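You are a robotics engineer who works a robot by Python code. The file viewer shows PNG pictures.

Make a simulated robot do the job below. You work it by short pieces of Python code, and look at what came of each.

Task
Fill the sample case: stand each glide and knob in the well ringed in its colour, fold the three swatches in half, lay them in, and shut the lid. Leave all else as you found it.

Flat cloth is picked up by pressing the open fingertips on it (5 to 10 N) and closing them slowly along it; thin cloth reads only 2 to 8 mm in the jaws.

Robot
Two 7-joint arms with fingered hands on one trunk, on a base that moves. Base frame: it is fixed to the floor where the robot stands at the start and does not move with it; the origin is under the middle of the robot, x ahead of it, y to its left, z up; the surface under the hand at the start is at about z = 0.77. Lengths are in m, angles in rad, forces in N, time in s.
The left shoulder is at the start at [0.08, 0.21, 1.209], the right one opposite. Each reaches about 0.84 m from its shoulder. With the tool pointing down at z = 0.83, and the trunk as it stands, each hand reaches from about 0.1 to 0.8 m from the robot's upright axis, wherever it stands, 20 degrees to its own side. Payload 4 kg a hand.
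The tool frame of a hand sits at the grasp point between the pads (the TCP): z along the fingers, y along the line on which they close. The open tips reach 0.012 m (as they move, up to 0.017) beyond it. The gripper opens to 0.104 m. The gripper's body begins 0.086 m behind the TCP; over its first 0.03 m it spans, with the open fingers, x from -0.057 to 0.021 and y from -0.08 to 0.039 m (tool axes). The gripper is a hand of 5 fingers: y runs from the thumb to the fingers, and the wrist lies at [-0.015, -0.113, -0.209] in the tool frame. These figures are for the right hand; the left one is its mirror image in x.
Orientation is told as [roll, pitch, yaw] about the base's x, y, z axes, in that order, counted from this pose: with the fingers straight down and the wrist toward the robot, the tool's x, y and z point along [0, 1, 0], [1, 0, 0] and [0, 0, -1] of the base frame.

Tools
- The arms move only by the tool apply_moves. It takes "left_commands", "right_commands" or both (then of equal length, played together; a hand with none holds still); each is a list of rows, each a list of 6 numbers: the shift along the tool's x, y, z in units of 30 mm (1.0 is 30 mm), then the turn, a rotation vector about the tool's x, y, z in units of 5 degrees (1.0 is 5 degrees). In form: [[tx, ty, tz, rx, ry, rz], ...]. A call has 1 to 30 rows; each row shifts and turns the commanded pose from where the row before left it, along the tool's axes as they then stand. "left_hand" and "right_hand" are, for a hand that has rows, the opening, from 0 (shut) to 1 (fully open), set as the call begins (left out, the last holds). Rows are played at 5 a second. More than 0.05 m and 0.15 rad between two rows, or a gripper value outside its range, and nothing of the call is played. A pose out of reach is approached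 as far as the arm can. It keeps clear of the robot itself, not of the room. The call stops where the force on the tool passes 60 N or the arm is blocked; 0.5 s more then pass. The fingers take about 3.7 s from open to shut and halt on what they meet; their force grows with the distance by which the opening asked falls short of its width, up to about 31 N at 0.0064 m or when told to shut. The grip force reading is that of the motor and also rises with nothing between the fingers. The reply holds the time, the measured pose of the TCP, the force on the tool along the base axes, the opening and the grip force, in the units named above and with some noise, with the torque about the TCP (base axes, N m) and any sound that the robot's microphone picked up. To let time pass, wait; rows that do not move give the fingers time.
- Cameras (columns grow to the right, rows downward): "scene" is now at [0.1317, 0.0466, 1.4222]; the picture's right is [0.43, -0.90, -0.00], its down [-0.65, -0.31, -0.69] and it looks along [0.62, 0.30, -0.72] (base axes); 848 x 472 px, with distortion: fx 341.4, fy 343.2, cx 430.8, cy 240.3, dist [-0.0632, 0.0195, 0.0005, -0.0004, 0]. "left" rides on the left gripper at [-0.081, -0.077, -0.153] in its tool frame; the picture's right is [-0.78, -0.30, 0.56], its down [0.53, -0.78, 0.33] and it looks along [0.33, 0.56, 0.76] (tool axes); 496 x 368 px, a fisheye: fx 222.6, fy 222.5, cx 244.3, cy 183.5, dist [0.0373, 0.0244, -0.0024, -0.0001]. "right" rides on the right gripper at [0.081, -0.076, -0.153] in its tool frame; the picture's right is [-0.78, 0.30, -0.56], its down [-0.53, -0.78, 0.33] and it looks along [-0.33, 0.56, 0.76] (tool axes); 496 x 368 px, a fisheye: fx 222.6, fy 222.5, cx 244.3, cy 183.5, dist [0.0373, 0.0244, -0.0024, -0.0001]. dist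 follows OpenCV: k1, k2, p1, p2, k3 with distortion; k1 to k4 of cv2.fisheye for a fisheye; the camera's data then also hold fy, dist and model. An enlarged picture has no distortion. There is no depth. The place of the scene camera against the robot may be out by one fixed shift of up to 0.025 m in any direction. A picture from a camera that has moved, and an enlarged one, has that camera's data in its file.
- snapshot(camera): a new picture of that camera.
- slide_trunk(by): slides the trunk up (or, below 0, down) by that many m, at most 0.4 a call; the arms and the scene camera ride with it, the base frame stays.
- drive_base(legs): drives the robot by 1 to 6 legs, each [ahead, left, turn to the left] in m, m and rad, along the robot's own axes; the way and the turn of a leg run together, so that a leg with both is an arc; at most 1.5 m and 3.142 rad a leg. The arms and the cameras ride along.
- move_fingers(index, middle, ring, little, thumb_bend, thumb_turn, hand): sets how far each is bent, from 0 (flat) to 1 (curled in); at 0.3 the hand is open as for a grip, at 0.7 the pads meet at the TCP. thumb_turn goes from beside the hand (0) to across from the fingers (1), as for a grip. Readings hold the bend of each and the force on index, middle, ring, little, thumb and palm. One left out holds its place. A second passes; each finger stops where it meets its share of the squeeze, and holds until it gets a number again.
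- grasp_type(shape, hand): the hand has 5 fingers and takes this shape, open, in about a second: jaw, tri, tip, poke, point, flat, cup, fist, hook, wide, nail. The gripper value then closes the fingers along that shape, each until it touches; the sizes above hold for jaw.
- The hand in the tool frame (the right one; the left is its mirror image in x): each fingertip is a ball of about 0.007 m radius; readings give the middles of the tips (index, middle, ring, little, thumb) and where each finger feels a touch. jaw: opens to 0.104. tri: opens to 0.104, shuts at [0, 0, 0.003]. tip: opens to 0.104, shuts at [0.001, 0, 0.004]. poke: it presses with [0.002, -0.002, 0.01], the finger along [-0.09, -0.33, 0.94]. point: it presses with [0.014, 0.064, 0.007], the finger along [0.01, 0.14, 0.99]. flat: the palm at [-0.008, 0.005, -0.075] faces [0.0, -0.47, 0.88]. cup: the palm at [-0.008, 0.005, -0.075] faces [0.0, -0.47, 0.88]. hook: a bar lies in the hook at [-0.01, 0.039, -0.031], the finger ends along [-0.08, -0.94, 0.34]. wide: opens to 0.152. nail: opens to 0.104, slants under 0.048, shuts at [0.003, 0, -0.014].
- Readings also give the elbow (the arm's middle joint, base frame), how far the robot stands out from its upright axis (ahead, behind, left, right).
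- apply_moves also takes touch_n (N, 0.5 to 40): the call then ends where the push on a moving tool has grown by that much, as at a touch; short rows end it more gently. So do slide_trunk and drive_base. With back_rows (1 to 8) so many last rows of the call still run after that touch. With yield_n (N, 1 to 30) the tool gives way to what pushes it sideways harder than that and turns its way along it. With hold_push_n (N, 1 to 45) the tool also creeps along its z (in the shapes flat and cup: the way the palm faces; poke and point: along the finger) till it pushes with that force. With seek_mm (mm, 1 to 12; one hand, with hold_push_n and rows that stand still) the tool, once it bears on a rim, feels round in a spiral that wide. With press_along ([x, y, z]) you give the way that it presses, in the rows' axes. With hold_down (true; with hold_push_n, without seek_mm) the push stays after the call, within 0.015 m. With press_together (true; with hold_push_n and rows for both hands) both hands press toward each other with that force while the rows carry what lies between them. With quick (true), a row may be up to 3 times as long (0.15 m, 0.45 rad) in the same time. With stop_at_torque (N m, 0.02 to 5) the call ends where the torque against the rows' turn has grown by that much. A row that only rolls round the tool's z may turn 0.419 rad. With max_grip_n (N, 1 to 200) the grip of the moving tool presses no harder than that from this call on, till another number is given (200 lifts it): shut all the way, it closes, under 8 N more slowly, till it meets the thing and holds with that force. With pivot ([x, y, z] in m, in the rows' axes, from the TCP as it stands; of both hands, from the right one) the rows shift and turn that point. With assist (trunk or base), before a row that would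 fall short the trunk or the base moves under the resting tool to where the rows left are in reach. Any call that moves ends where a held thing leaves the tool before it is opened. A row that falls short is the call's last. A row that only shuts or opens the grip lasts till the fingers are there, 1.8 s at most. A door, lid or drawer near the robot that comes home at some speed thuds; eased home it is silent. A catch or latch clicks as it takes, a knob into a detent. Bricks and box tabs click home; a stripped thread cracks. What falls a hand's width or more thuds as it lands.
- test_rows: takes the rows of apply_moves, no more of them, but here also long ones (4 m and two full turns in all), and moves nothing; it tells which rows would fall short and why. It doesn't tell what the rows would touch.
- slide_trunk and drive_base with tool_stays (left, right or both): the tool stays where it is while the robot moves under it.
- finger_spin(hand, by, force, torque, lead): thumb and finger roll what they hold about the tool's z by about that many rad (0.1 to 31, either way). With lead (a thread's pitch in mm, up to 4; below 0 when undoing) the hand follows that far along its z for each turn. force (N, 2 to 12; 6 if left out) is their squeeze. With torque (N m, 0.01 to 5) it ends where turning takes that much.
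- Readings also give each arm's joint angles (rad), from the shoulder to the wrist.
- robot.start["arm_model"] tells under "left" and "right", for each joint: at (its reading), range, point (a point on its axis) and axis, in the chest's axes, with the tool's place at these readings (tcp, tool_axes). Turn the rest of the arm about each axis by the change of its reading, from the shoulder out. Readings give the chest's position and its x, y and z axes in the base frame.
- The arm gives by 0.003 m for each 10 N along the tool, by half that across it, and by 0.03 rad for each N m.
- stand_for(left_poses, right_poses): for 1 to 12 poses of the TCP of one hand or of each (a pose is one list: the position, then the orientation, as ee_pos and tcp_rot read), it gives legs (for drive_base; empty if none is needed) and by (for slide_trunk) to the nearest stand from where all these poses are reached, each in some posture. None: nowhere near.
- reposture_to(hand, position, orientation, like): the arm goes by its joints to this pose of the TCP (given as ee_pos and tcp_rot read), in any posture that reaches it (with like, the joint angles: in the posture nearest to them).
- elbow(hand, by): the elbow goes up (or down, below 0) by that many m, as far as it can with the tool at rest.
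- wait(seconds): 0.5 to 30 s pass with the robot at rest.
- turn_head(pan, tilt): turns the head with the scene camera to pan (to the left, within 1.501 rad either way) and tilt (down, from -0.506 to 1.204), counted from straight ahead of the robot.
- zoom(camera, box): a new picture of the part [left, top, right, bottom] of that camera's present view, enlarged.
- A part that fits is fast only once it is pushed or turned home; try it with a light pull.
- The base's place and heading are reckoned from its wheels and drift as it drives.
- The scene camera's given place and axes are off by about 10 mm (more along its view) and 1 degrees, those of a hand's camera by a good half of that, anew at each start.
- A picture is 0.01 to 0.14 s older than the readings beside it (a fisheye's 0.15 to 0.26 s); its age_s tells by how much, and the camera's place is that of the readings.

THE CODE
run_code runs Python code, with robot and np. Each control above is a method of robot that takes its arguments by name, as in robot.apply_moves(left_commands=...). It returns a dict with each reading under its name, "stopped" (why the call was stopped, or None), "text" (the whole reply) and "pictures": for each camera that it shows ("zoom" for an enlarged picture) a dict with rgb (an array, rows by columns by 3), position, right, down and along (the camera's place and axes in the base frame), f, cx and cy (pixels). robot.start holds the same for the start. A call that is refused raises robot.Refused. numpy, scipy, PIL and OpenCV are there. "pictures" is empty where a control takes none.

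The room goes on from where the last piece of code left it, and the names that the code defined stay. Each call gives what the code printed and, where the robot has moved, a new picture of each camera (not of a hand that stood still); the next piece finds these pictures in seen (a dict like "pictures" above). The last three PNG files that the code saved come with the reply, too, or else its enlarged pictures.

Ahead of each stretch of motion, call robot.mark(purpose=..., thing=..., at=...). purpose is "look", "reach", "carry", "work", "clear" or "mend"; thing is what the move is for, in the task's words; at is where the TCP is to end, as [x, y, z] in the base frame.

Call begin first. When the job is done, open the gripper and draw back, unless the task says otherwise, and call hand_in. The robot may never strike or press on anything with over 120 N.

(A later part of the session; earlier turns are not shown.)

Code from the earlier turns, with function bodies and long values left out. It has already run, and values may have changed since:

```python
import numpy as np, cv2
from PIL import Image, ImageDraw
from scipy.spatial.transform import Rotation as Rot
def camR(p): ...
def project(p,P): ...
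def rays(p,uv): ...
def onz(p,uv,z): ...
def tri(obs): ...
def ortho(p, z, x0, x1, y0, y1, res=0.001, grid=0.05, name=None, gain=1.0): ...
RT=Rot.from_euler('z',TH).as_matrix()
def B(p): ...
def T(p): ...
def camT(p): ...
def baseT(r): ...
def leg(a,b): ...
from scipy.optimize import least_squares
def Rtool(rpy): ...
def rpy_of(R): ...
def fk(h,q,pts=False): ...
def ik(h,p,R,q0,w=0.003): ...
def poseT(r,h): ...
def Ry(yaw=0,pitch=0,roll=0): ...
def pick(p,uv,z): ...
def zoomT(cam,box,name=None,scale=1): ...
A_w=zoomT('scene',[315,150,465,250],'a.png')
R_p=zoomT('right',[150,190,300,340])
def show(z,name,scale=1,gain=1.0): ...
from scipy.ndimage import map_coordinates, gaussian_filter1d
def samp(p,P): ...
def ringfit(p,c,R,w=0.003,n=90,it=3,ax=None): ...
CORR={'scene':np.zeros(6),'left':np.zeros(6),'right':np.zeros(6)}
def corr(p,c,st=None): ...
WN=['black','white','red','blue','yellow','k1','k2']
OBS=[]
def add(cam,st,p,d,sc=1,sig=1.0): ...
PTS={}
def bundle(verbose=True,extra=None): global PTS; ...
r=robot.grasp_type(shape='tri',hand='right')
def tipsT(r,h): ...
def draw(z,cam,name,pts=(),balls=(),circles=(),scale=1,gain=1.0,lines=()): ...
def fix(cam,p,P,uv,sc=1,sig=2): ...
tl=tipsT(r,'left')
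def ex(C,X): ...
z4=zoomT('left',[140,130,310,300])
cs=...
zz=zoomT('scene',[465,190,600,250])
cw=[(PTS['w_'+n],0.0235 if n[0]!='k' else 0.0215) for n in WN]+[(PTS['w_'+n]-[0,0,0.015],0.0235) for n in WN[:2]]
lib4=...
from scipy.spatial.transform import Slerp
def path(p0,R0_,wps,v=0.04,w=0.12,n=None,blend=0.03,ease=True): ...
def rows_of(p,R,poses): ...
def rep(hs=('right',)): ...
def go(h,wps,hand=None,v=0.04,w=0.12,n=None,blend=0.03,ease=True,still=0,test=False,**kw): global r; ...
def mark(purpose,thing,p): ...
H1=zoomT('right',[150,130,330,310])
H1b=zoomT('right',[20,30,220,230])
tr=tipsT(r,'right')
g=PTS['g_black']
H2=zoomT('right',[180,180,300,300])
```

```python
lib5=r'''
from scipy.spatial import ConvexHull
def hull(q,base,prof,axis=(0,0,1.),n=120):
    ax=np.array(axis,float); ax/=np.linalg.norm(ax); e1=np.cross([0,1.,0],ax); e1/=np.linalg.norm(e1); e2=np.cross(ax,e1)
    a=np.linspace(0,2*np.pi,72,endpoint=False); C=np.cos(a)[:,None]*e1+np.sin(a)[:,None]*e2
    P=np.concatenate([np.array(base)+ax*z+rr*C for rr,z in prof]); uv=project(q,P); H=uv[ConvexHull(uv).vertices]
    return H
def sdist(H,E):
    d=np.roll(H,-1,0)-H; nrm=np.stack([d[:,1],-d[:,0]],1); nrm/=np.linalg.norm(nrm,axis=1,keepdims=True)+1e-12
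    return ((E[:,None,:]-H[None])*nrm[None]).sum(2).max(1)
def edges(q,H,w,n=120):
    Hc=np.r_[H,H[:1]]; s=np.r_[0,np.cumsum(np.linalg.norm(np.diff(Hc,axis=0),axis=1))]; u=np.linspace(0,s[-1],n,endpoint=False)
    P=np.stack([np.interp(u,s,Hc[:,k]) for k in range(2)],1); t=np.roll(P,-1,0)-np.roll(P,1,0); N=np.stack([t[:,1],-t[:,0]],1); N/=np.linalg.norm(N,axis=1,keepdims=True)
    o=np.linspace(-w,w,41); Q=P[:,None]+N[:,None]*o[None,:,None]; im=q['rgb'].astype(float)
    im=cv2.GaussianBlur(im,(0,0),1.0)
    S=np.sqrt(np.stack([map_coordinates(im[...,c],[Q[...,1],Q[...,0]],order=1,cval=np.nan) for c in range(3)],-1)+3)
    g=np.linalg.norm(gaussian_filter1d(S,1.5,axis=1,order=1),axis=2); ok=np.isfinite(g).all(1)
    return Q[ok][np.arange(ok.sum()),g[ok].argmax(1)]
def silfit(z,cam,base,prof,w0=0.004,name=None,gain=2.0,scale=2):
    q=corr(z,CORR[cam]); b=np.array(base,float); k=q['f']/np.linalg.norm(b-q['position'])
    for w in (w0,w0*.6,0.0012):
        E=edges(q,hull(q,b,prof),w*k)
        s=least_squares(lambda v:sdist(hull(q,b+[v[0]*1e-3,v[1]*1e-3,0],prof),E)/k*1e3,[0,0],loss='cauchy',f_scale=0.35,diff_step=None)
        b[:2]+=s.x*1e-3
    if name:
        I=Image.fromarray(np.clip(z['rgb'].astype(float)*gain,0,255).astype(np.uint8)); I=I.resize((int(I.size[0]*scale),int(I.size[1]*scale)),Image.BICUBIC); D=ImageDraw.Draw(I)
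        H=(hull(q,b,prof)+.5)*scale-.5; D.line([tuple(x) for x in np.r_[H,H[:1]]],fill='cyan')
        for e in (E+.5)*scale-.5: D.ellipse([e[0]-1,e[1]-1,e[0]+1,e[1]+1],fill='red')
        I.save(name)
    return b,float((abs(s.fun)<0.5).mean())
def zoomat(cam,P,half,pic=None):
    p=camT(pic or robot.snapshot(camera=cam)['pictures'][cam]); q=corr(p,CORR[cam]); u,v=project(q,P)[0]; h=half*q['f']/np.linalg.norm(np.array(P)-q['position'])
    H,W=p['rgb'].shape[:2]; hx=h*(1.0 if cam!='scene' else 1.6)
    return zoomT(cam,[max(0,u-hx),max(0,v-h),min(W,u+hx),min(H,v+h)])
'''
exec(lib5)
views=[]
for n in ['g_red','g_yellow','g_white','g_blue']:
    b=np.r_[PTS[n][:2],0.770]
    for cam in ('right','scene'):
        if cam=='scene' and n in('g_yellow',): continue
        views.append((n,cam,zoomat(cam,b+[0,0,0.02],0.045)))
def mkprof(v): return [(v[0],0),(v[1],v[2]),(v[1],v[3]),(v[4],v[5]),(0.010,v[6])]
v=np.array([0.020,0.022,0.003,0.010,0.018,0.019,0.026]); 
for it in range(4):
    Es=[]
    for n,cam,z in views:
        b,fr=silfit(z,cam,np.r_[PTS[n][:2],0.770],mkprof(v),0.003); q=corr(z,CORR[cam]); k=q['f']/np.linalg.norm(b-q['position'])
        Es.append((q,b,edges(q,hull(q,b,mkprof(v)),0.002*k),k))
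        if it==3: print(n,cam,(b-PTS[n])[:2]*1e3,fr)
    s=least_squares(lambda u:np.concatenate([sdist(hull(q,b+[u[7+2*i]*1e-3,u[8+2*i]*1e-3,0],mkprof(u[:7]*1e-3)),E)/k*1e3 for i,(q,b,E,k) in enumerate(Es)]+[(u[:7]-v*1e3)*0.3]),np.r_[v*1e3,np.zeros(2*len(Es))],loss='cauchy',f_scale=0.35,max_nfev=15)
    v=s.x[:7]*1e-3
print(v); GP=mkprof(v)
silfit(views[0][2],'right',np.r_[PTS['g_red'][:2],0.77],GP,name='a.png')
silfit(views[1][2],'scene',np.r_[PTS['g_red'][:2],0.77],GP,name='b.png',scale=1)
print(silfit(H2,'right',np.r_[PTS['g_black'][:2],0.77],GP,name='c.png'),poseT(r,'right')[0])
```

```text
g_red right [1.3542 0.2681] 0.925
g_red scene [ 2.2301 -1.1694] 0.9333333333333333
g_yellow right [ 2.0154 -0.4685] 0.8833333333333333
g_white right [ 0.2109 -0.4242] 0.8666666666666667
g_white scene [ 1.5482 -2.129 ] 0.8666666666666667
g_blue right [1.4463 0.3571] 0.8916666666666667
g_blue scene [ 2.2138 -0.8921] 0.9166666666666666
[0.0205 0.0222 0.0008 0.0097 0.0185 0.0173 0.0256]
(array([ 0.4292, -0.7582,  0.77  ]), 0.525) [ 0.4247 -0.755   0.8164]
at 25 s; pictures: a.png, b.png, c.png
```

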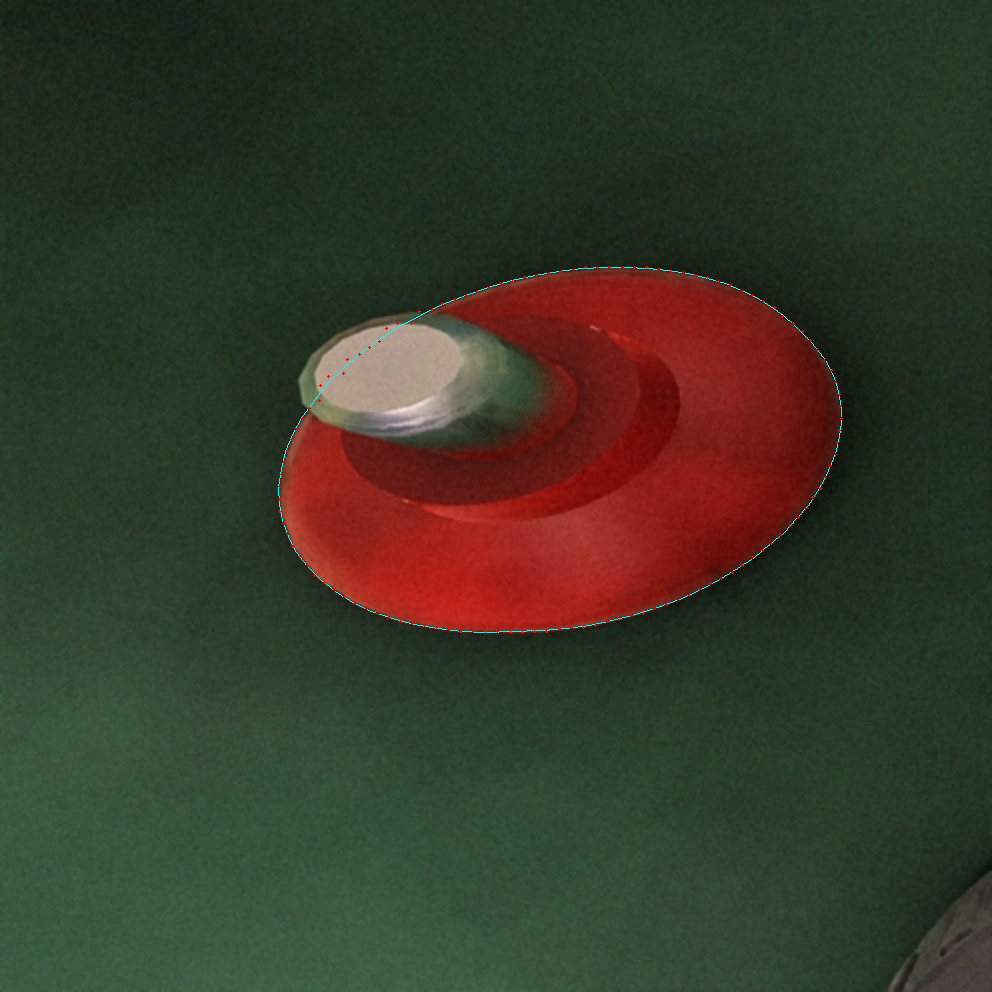

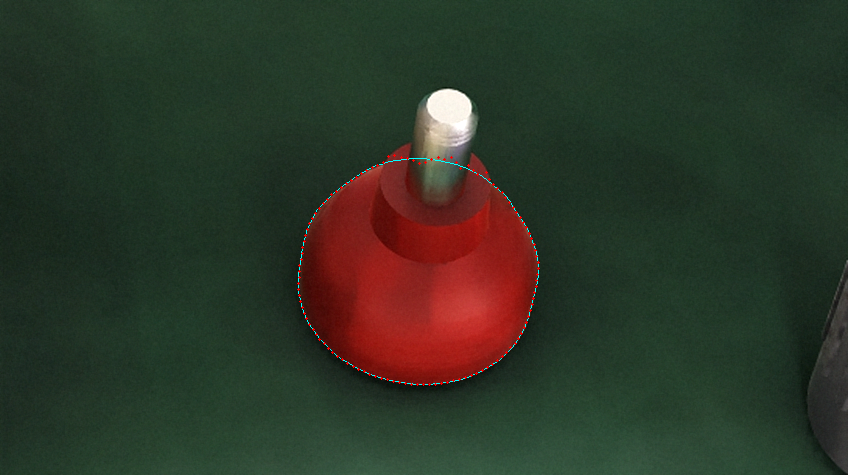

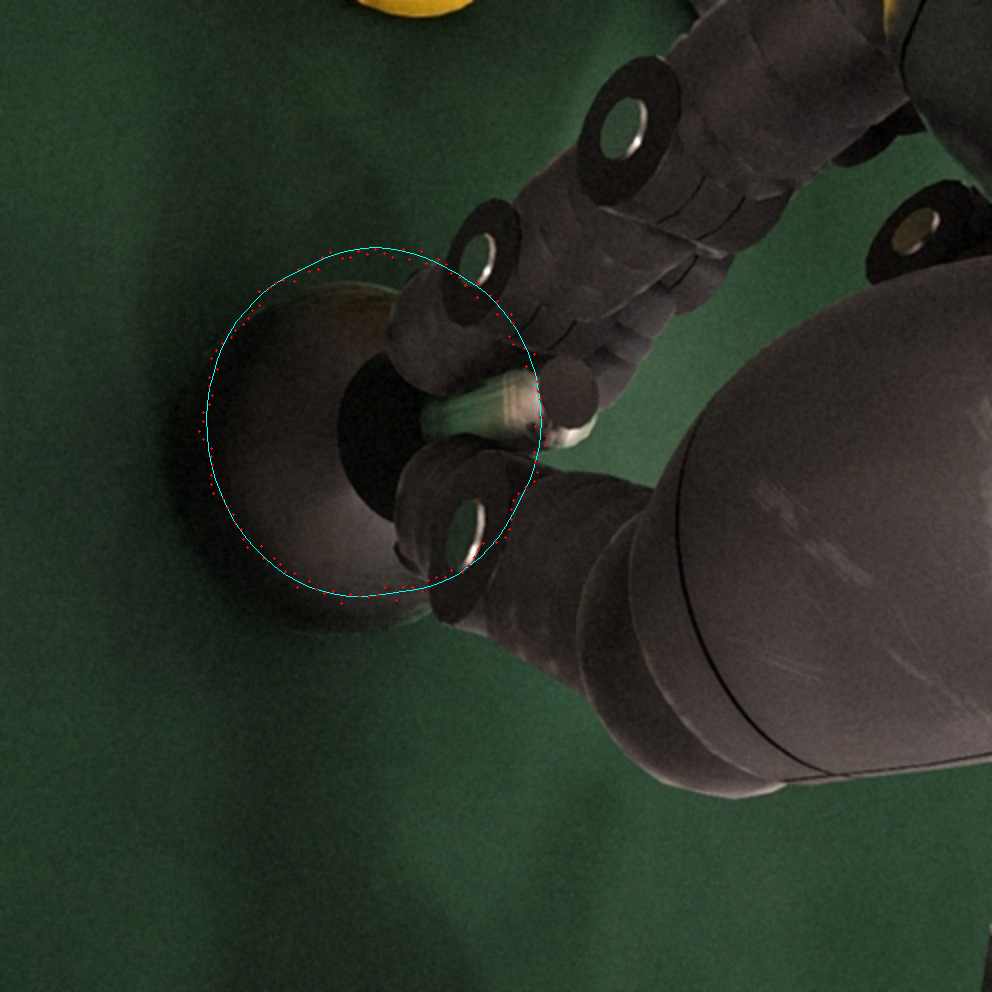

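```python
def carry(nm,well,off,zg,zc=0.897,hov=0.008,yaw=0,thing=None):
    p,R=poseT(r,'right'); w=PTS['w_'+well]; t=np.array([w[0]-off[0],w[1]-off[1],0])
    mark('carry',thing or nm,t+[0,0,zg+0.005])
    go('right',[([p[0],p[1],zc],None),(t+[0,0,zc],Ry(yaw)),(t+[0,0,0.7895+(zg-0.770)+hov],None)],v=0.035,blend=0.025,still=1)
zg=0.8164
carry('black glide','black',[-0.001,-0.001],zg)
def check(well,zg,prof,off=(0,0),R_=0.0297,zb=0.771):
    p,R=poseT(r,'right'); w=PTS['w_'+well]; b0=np.array([p[0]+off[0],p[1]+off[1],p[2]-(zg-zb)])
    out={}
    for cam,nm,half,sc in (('right','a.png',0.05,2),('scene','b.png',0.045,1.2)):
        z=zoomat(cam,w+[0,0,0.015],half); q=corr(z,CORR[cam])
        b,fr=silfit(z,cam,b0,prof,0.005,name=nm,scale=sc,gain=1.8); c,RR,e,f2=ringfit(q,w,R_)
        I=Image.open(nm); D=ImageDraw.Draw(I); a=np.linspace(0,2*np.pi,49)
        D.line([tuple(x) for x in (project(q,c+RR*np.stack([np.cos(a),np.sin(a),0*a],1))+.5)*sc-.5],fill='magenta'); I.save(nm)
        print(cam,'part',b,round(fr,2),'ring',c,round(RR,4),round(f2,2),'ring-part mm',((c-b)[:2]*1e3).round(1),'off',((b-p)[:2]*1e3).round(1)); out[cam]=(b,c)
    return out
o=check('black',zg,GP)
```

```text
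t 30.5 stopped None []
right [ 0.4835 -0.3527  0.8449] [ 0.2  0.1 -0.3] F [-1.3 -0.7  0.3] w 0.0 g 6.6 [5.6, 6.8, 0.0, 0.0, 7.0, 0.0] q [-0.25  1.25 -1.22  0.72  0.56 -1.17  1.04]
["right joints allow a turn about the tool's z of: [0.524, -1.222]"]
right part [ 0.4817 -0.3511  0.7995] 0.59 ring [ 0.4819 -0.3547  0.7894] 0.0299 0.73 ring-part mm [ 0.2 -3.6] off [-1.7  1.6]
scene part [ 0.4811 -0.3517  0.7995] 0.6 ring [ 0.4812 -0.3531  0.7894] 0.0299 0.84 ring-part mm [ 0.1 -1.3] off [-2.4  1. ]
at 31 s; pictures: scene, right, a.png, b.png
```

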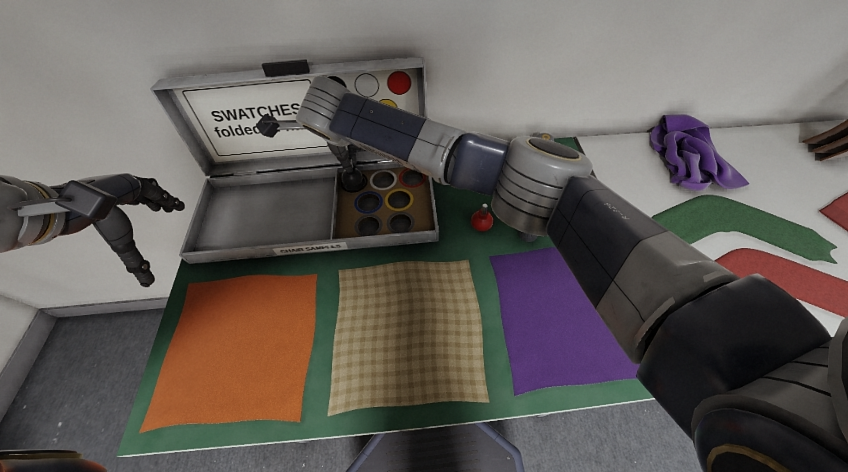

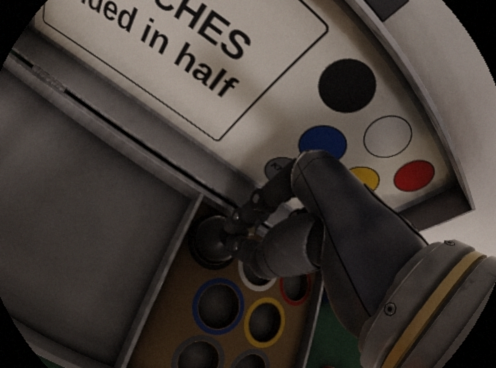

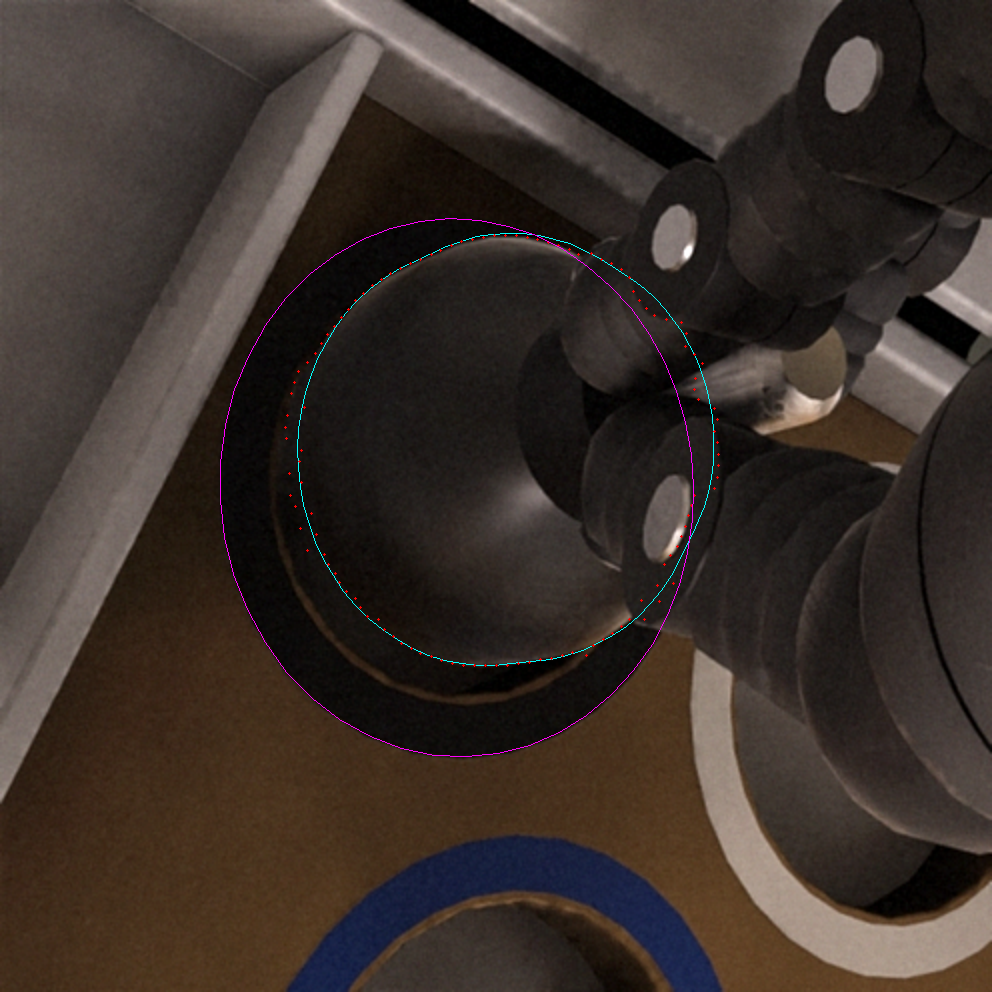

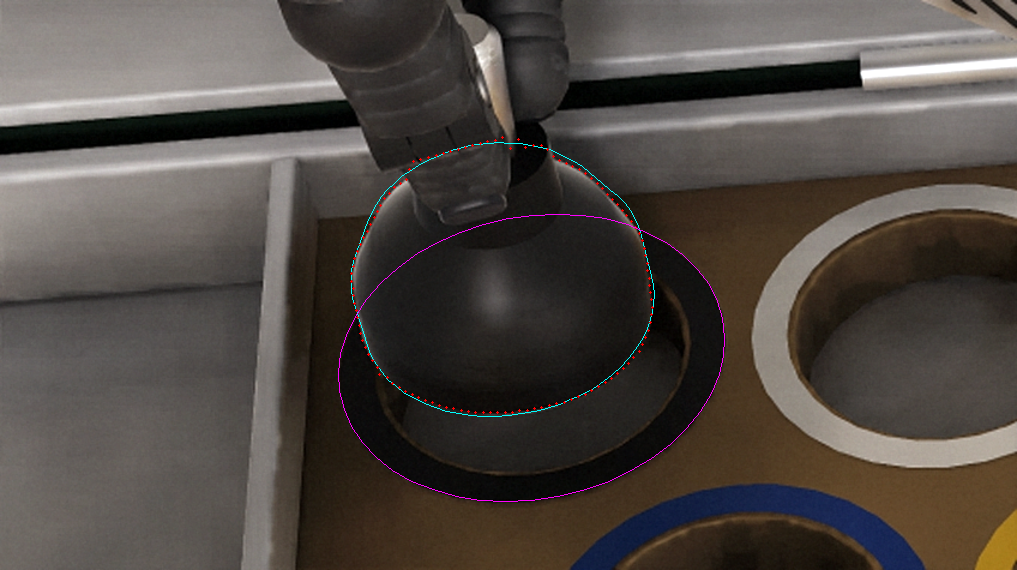

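```python
def lower(d,zg,dz=0.005):
    p,R=poseT(r,'right'); t=p+[d[0]*1e-3,d[1]*1e-3,0]
    go('right',[([t[0],t[1],p[2]-0.004],None),([t[0],t[1],zg+dz],None)],v=0.006,blend=0.002,touch_n=6,ease=False)
lower([-0.6,-2.2],zg)
o=check('black',zg,GP)
```

```text
t 32.0 stopped None []
right [ 0.4827 -0.3525  0.824 ] [ 0.3 -0.1 -0.1] F [-3.  -0.1  2.6] w 0.0 g 7.6 [6.3, 7.2, 0.1, 0.0, 8.5, 0.0] q [-0.26  1.22 -1.22  0.69  0.54 -1.12  1.04]
["right joints allow a turn about the tool's z of: [0.524, -1.222]"]
right part [ 0.4836 -0.3544  0.7786] 0.52 ring [ 0.482  -0.3524  0.7894] 0.0299 0.82 ring-part mm [-1.6  2. ] off [ 0.9 -1.9]
scene part [ 0.48   -0.3531  0.7786] 0.47 ring [ 0.481  -0.3532  0.7894] 0.0298 0.89 ring-part mm [ 1.  -0.1] off [-2.7 -0.6]
at 32 s; pictures: scene, right, a.png, b.png
```

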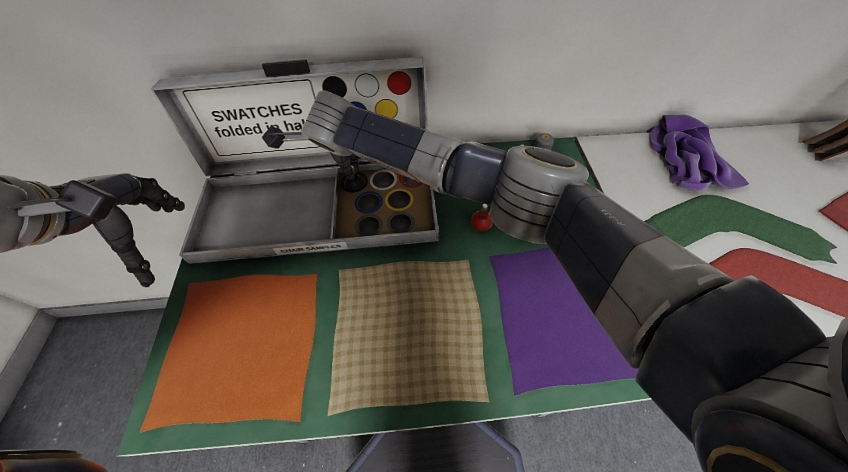

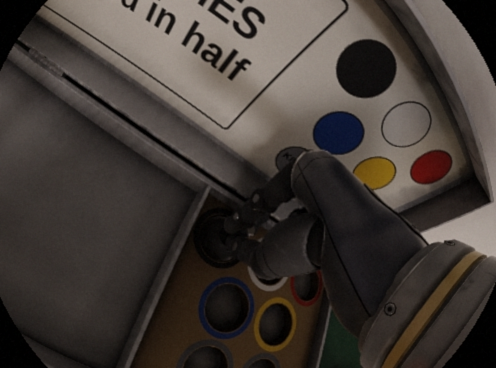

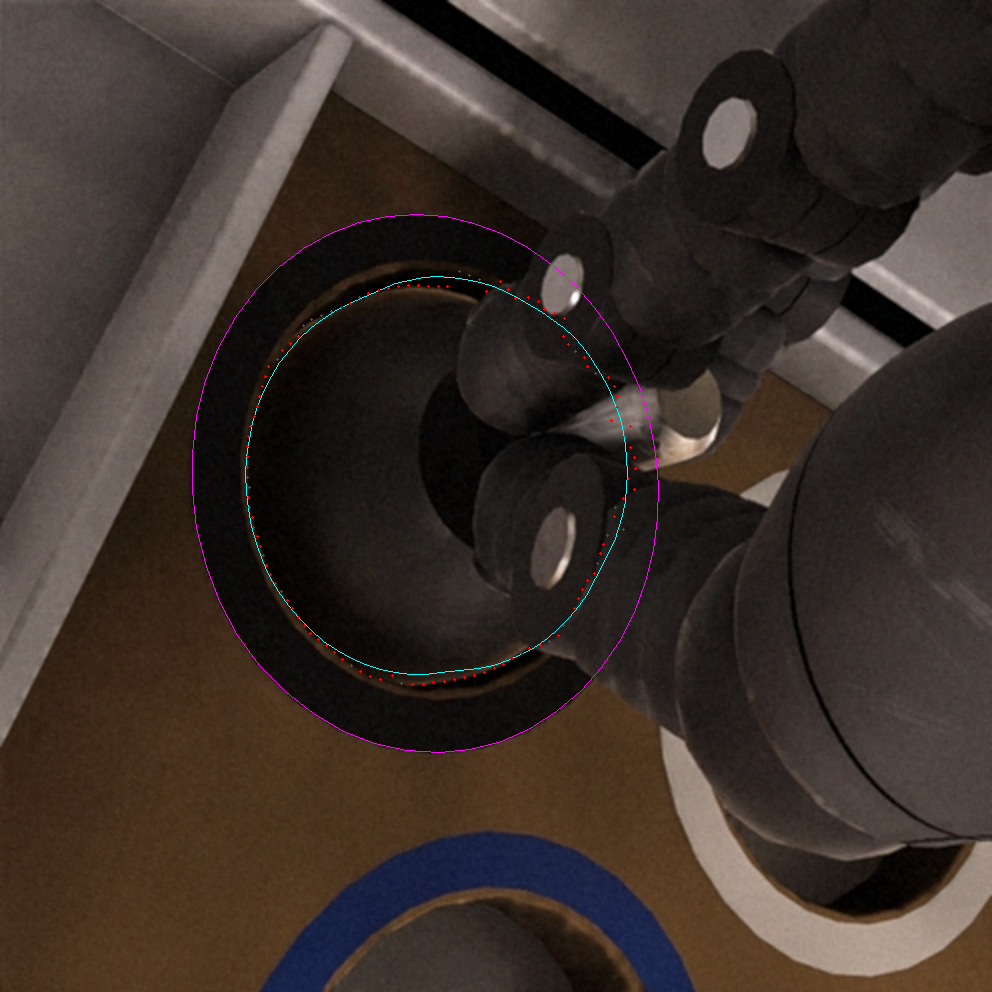

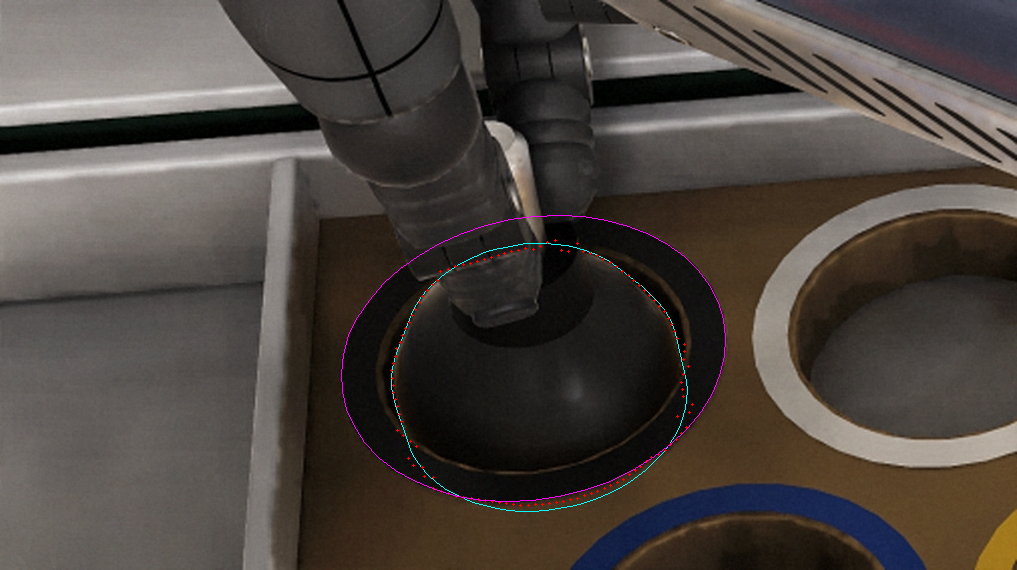

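```python
def seq(h,parts,hand=None,**kw):
    global r
    p,R=poseT(r,h); poses=[]; cp,cR=p,R
    for x in parts:
        if isinstance(x,int): poses+=[(cp,cR)]*x
        else:
            poses+=path(cp,cR,**x); cp,cR=poses[-1]
    a={h+'_commands':rows_of(p,R,poses)}
    if hand is not None: a[h+'_hand']=float(hand)
    r=robot.apply_moves(**a,**kw); rep((h,)); return r
def next_part(name,thing,zg=0.8165,hand=0.33,zc=0.875,yaw=0,dy=0.0):
    p,R=poseT(r,'right'); g=PTS[name]; t=np.array([g[0],g[1],0])-dy*Ry(yaw)[:,1]
    mark('reach',thing,t+[0,0,zg])
    seq('right',[3,dict(wps=[([p[0],p[1],zc],None),(t+[0,0,zc],Ry(yaw)),(t+[0,0,zg],None)],v=0.038,blend=0.022),1],hand=hand)
def look_grip(name,nm='a.png'):
    g=PTS[name]; z=zoomat('right',[g[0],g[1],0.805],0.05)
    draw(z,'right',nm,balls=[(t,0.007) for t in tipsT(r,'right')[[0,1,4]]],pts=[g],scale=1.5,gain=1.8); return z
next_part('g_white','white glide')
z=look_grip('g_white')
zoomT('scene',[315,150,465,250],'b.png');
```

```text
t 39.3 stopped None []
right [ 0.3362 -0.808   0.8147] [-0.1  0.2 -0. ] F [-1.7 -0.4  0.8] w 0.0347 g 0.1 [0.0, 0.0, 0.0, 0.1, 0.0, 0.0] q [ 1.4   0.87 -1.46  1.71  0.75 -1.12  0.22]
["right joints allow a turn about the tool's z of: [1.571, -2.967]"]
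at 39 s; pictures: scene, right, a.png, b.png
```

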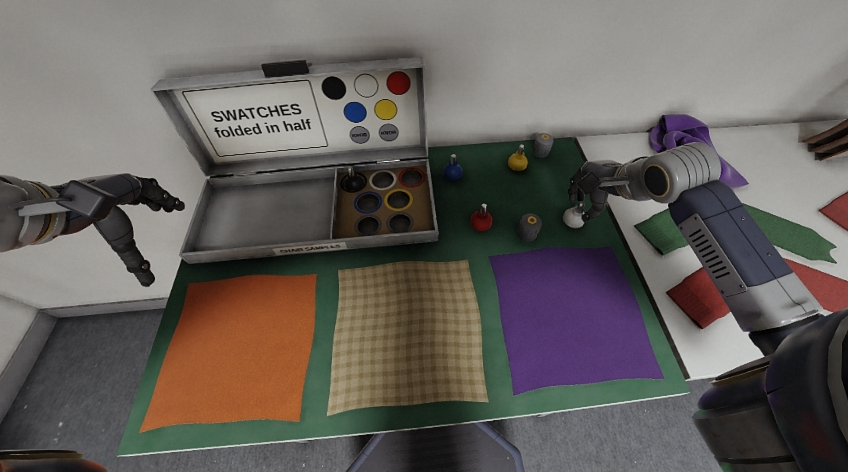

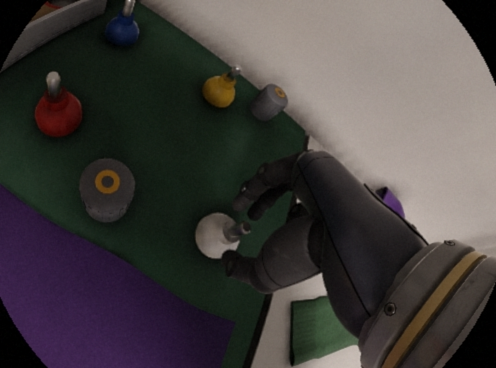

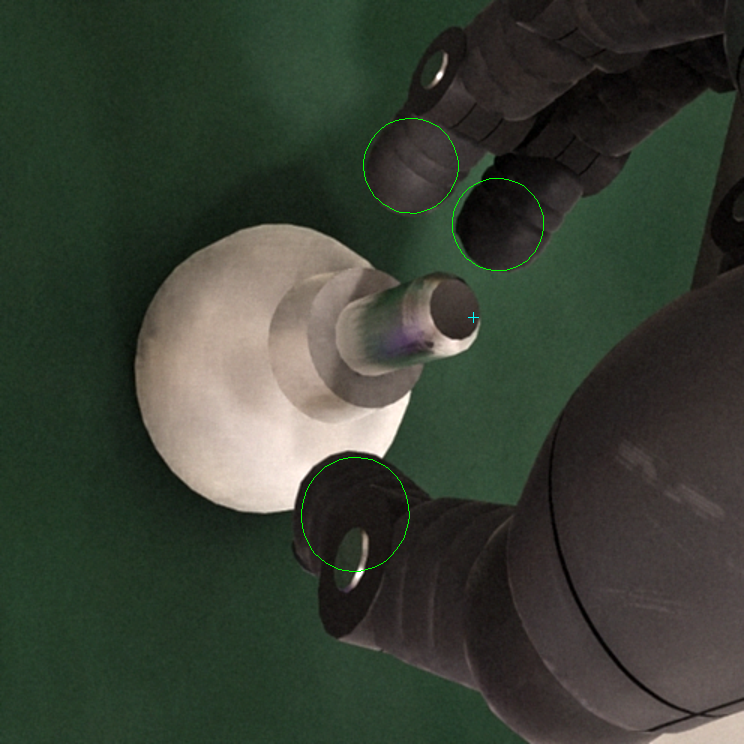

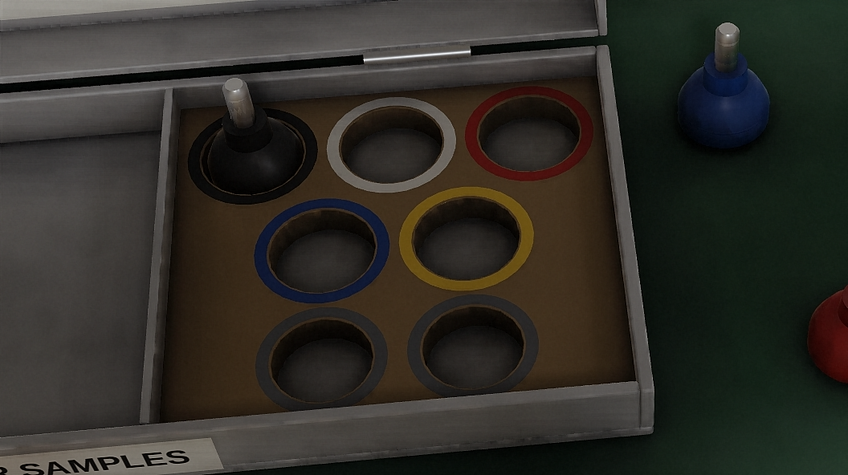

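```python
def grip(d=(0,0,0),f=6):
    p,R=poseT(r,'right'); go('right',[(p+np.array(d)*1e-3,None)],hand=0.0,n=1,still=7 if any(d) else 0,max_grip_n=f); print(r['right_fingertips'])
    return poseT(r,'right')[0][2]
zg=grip([0.5,1.5,2.2],5)
```

```text
t 41.4 stopped None []
right [ 0.3373 -0.807   0.8172] [-0.1  0.1 -0. ] F [-2.1 -0.4  0.7] w 0.0042 g 5.0 [2.8, 3.3, 0.0, 0.0, 5.1, 0.0] q [ 1.39  0.88 -1.45  1.71  0.75 -1.12  0.23]
["right joints allow a turn about the tool's z of: [1.571, -2.967]"]
[[0.0098, 0.005, 0.0039], [-0.0087, 0.0081, 0.0039], [-0.0254, -0.0072, -0.061], [-0.0363, -0.0075, -0.0673], [0.0004, -0.0132, 0.0026]]
at 41 s; pictures: scene, right
```

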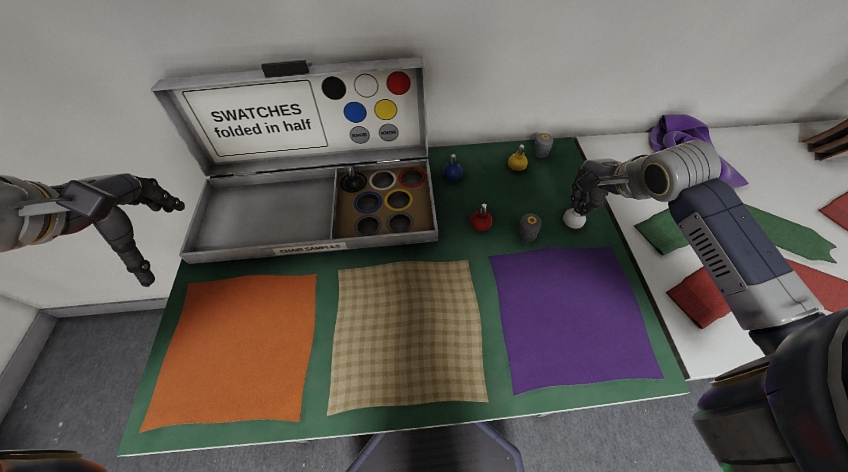

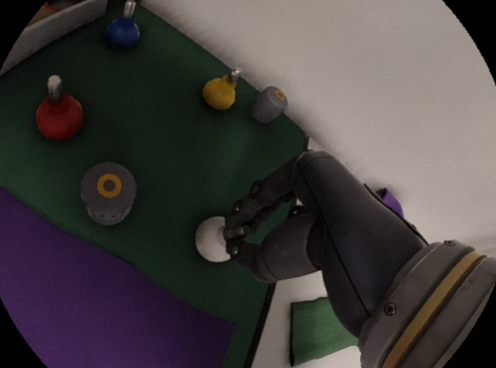

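```python
carry('white glide','white',[-0.0015,0.0],zg)
o=check('white',zg,GP,off=(-0.001,0))
```

```text
t 46.8 stopped None []
right [ 0.4814 -0.4161  0.8453] [-0.1  0.1 -0. ] F [ 0.9 -0.6 -0.2] w 0.0003 g 3.0 [2.8, 0.6, 0.1, 0.0, 3.1, 0.0] q [-0.03  1.2  -1.25  0.95  0.55 -1.22  1.  ]
["right joints allow a turn about the tool's z of: [0.873, -1.571]"]
right part [ 0.4781 -0.4172  0.7991] 0.72 ring [ 0.4809 -0.4174  0.7895] 0.03 0.81 ring-part mm [ 2.8 -0.2] off [-3.3 -1.1]
scene part [ 0.4774 -0.4172  0.7991] 0.74 ring [ 0.4799 -0.417   0.7895] 0.0299 0.88 ring-part mm [2.5 0.2] off [-4.  -1.1]
at 47 s; pictures: scene, right, a.png, b.png
```

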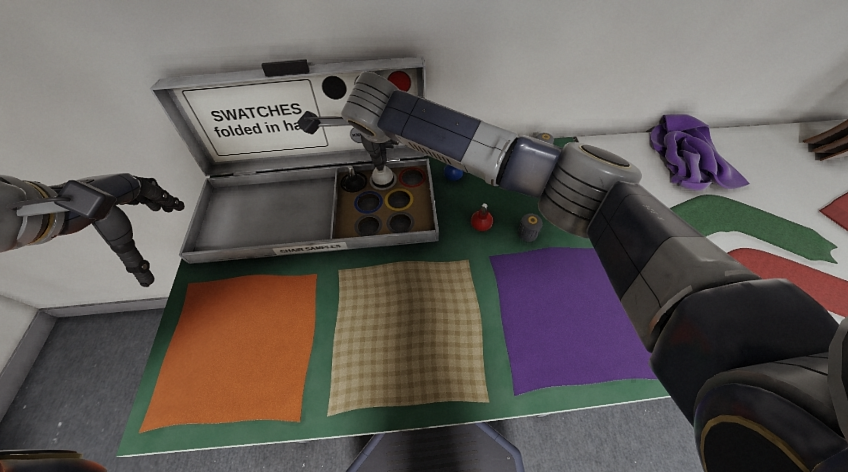

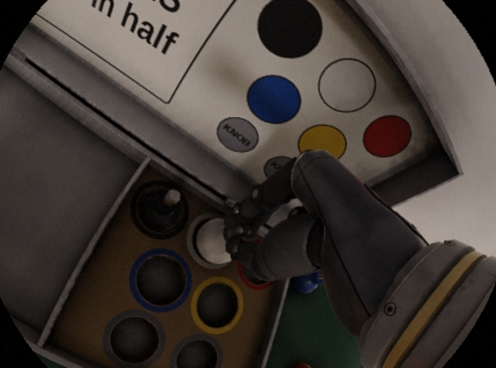

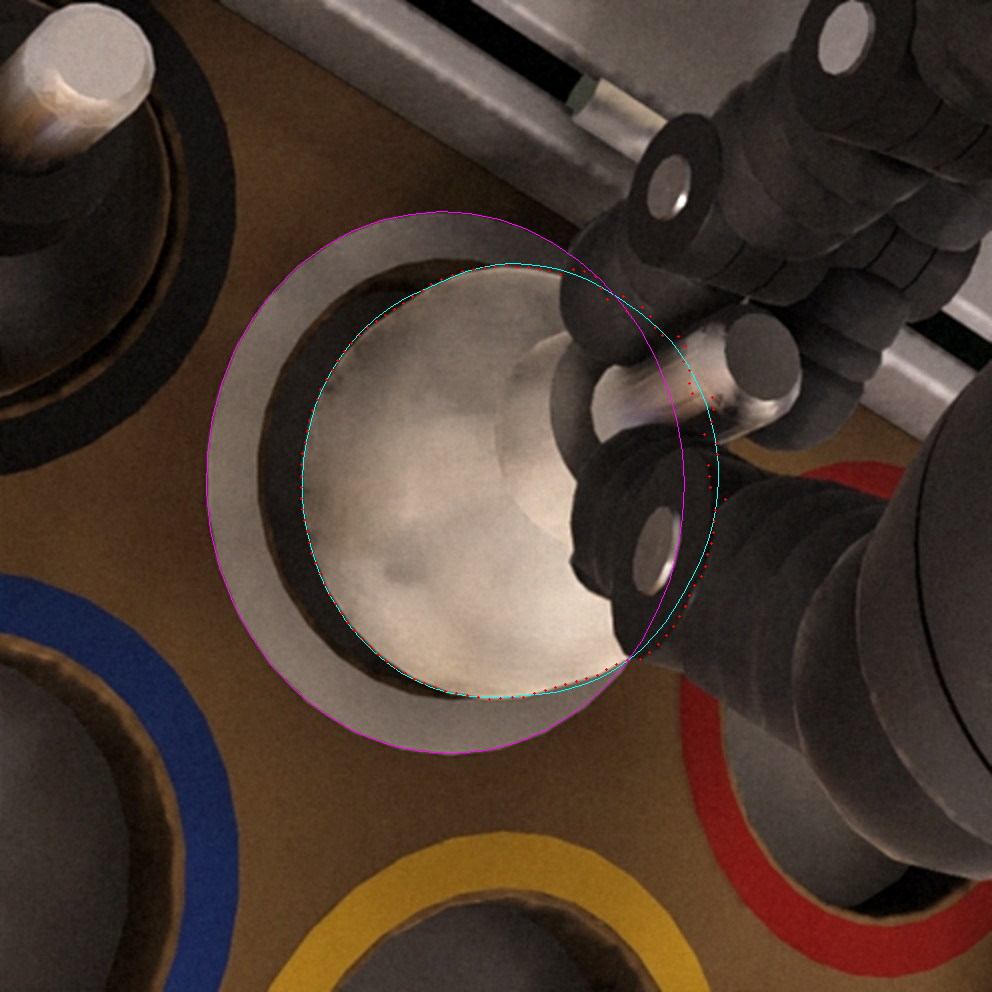

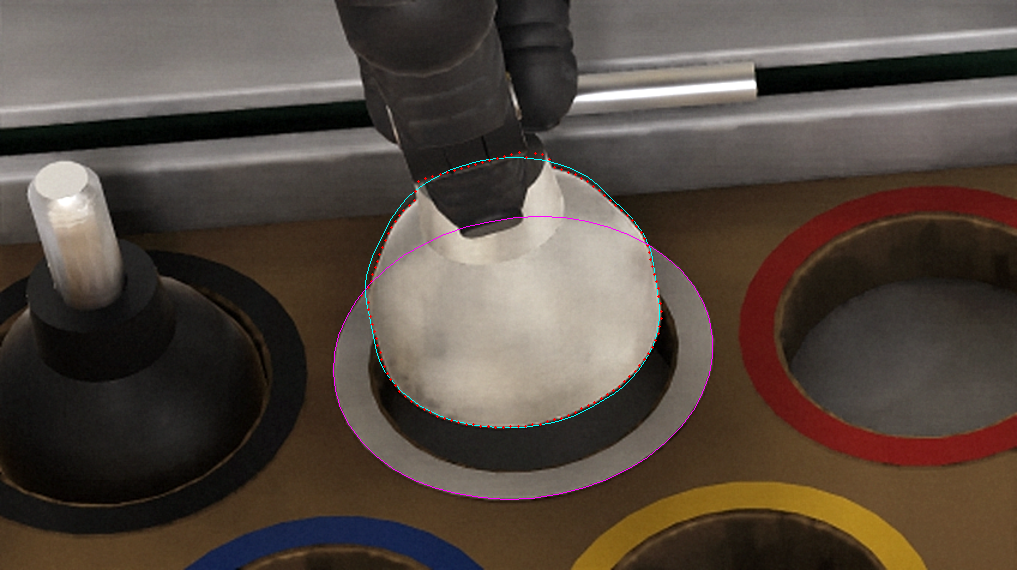

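```python
lower([2.6,0.0],zg)
z=zoomat('right',PTS['w_white']+[0,0,0.01],0.05); show(z,'a.png',1.3,1.8)
```

```text
t 48.3 stopped None []
right [ 0.4835 -0.4162  0.8241] [-0.1  0.  -0. ] F [-1.4 -2.2  2.2] w 0.0008 g 5.5 [3.8, 1.8, 0.0, 0.0, 5.6, 0.0] q [-0.05  1.16 -1.25  0.91  0.53 -1.17  1.  ]
["right joints allow a turn about the tool's z of: [0.873, -1.396]"]
at 48 s; pictures: scene, right, a.png
```

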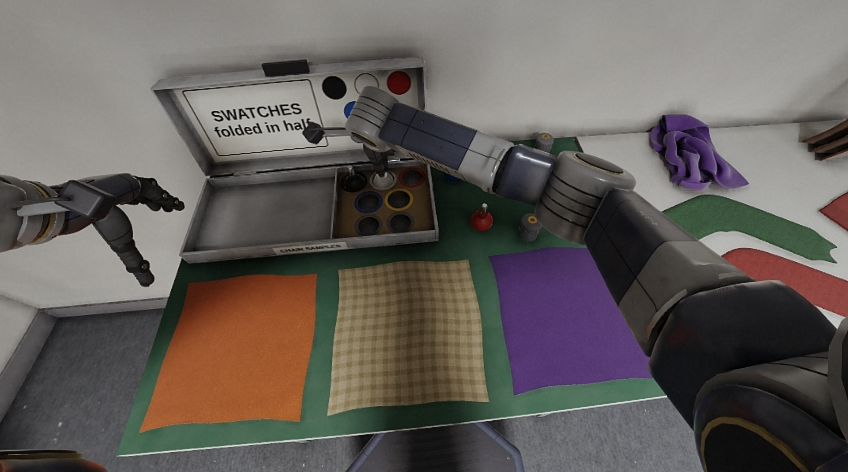

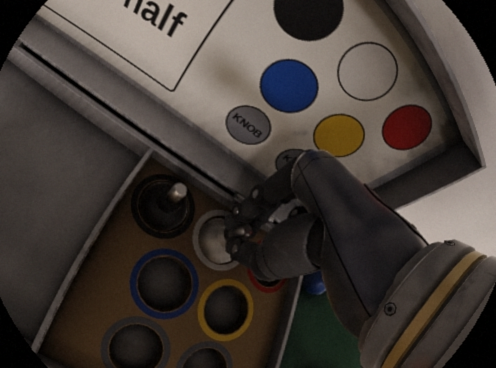

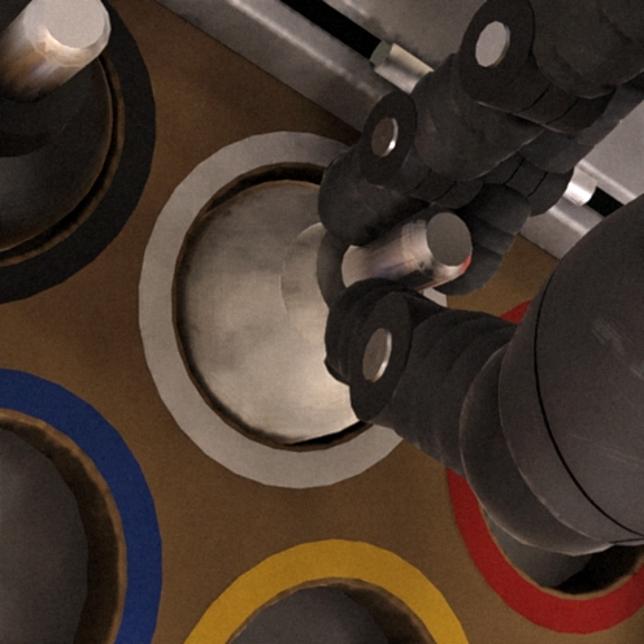

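```python
next_part('g_red','red glide',zg=0.8185,dy=-0.001)
z=look_grip('g_red')
```

```text
t 53.7 stopped None []
right [ 0.3535 -0.6126  0.8162] [ 0.1  0.3 -0.1] F [-0.9 -1.  -2.8] w 0.0334 g 0.1 [0.0, 0.1, 0.0, 0.1, 0.0, 0.0] q [ 0.86  0.87 -1.51  1.78  0.42 -1.31  0.85]
["right joints allow a turn about the tool's z of: [1.047, -3.491]"]
at 54 s; pictures: scene, right, a.png
```

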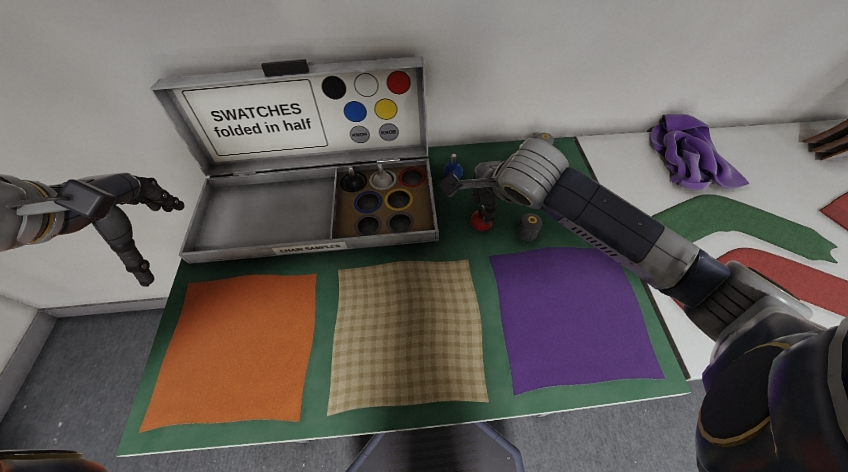

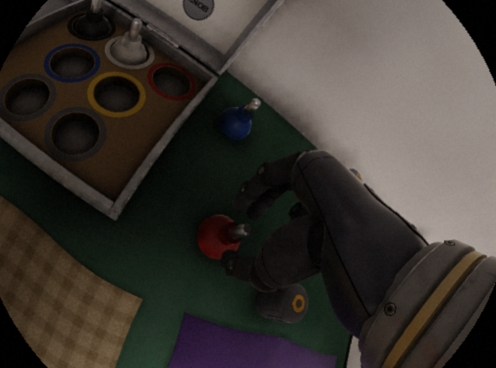

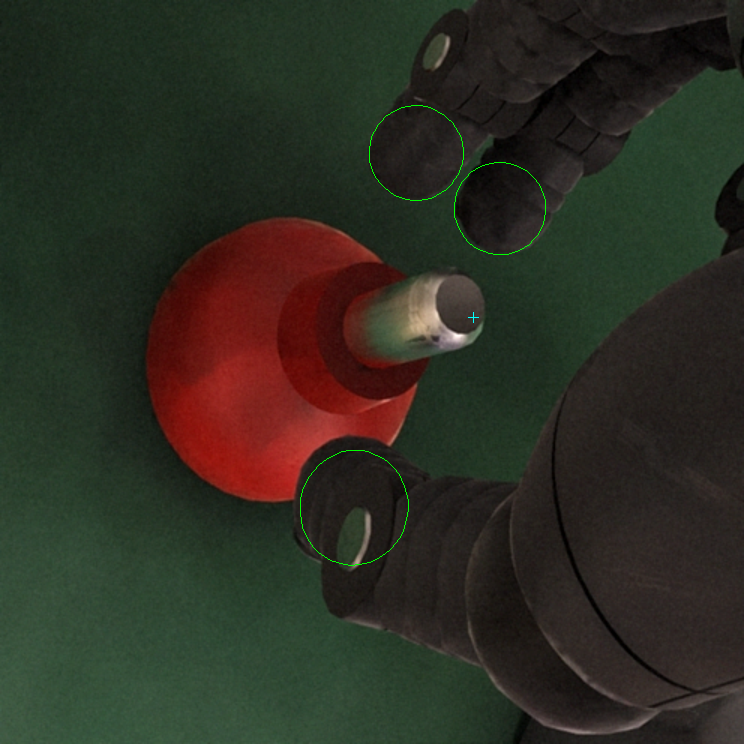

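```python
zg=grip([0,1.6,1.0],6)
assert r['right_grip_force']>2
carry('red glide','red',[-0.0025,0.0],zg)
o=check('red',zg,GP,off=(-0.002,0))
```

```text
t 55.8 stopped None []
right [ 0.3533 -0.6108  0.8179] [-0.   0.1 -0.1] F [-0.6 -0.8 -0.8] w 0.0026 g 5.4 [4.4, 5.6, 0.0, 0.1, 5.2, 0.1] q [ 0.85  0.87 -1.5   1.78  0.41 -1.32  0.86]
["right joints allow a turn about the tool's z of: [1.047, -3.491]"]
[[0.0073, 0.006, 0.0038], [-0.008, 0.0129, 0.0049], [-0.0254, -0.0069, -0.0622], [-0.0362, -0.008, -0.0673], [0.0006, -0.0094, 0.0025]]
t 58.7 stopped None []
right [ 0.4806 -0.4804  0.8445] [-0.   0.3 -0.1] F [-1.2 -1.2 -2.7] w 0.0016 g 3.9 [1.6, 4.1, 0.0, 0.0, 3.9, 0.0] q [ 0.17  1.15 -1.25  1.11  0.55 -1.23  0.93]
["right joints allow a turn about the tool's z of: [1.222, -1.571]"]
right part [ 0.48   -0.4818  0.7976] 0.8 ring [ 0.4784 -0.4788  0.7895] 0.0293 0.81 ring-part mm [-1.6  3. ] off [-0.6 -1.4]
scene part [ 0.4808 -0.4815  0.7976] 0.6 ring [ 0.4791 -0.4812  0.7895] 0.0299 0.81 ring-part mm [-1.7  0.3] off [ 0.2 -1.1]
at 59 s; pictures: scene, right, a.png, b.png
```

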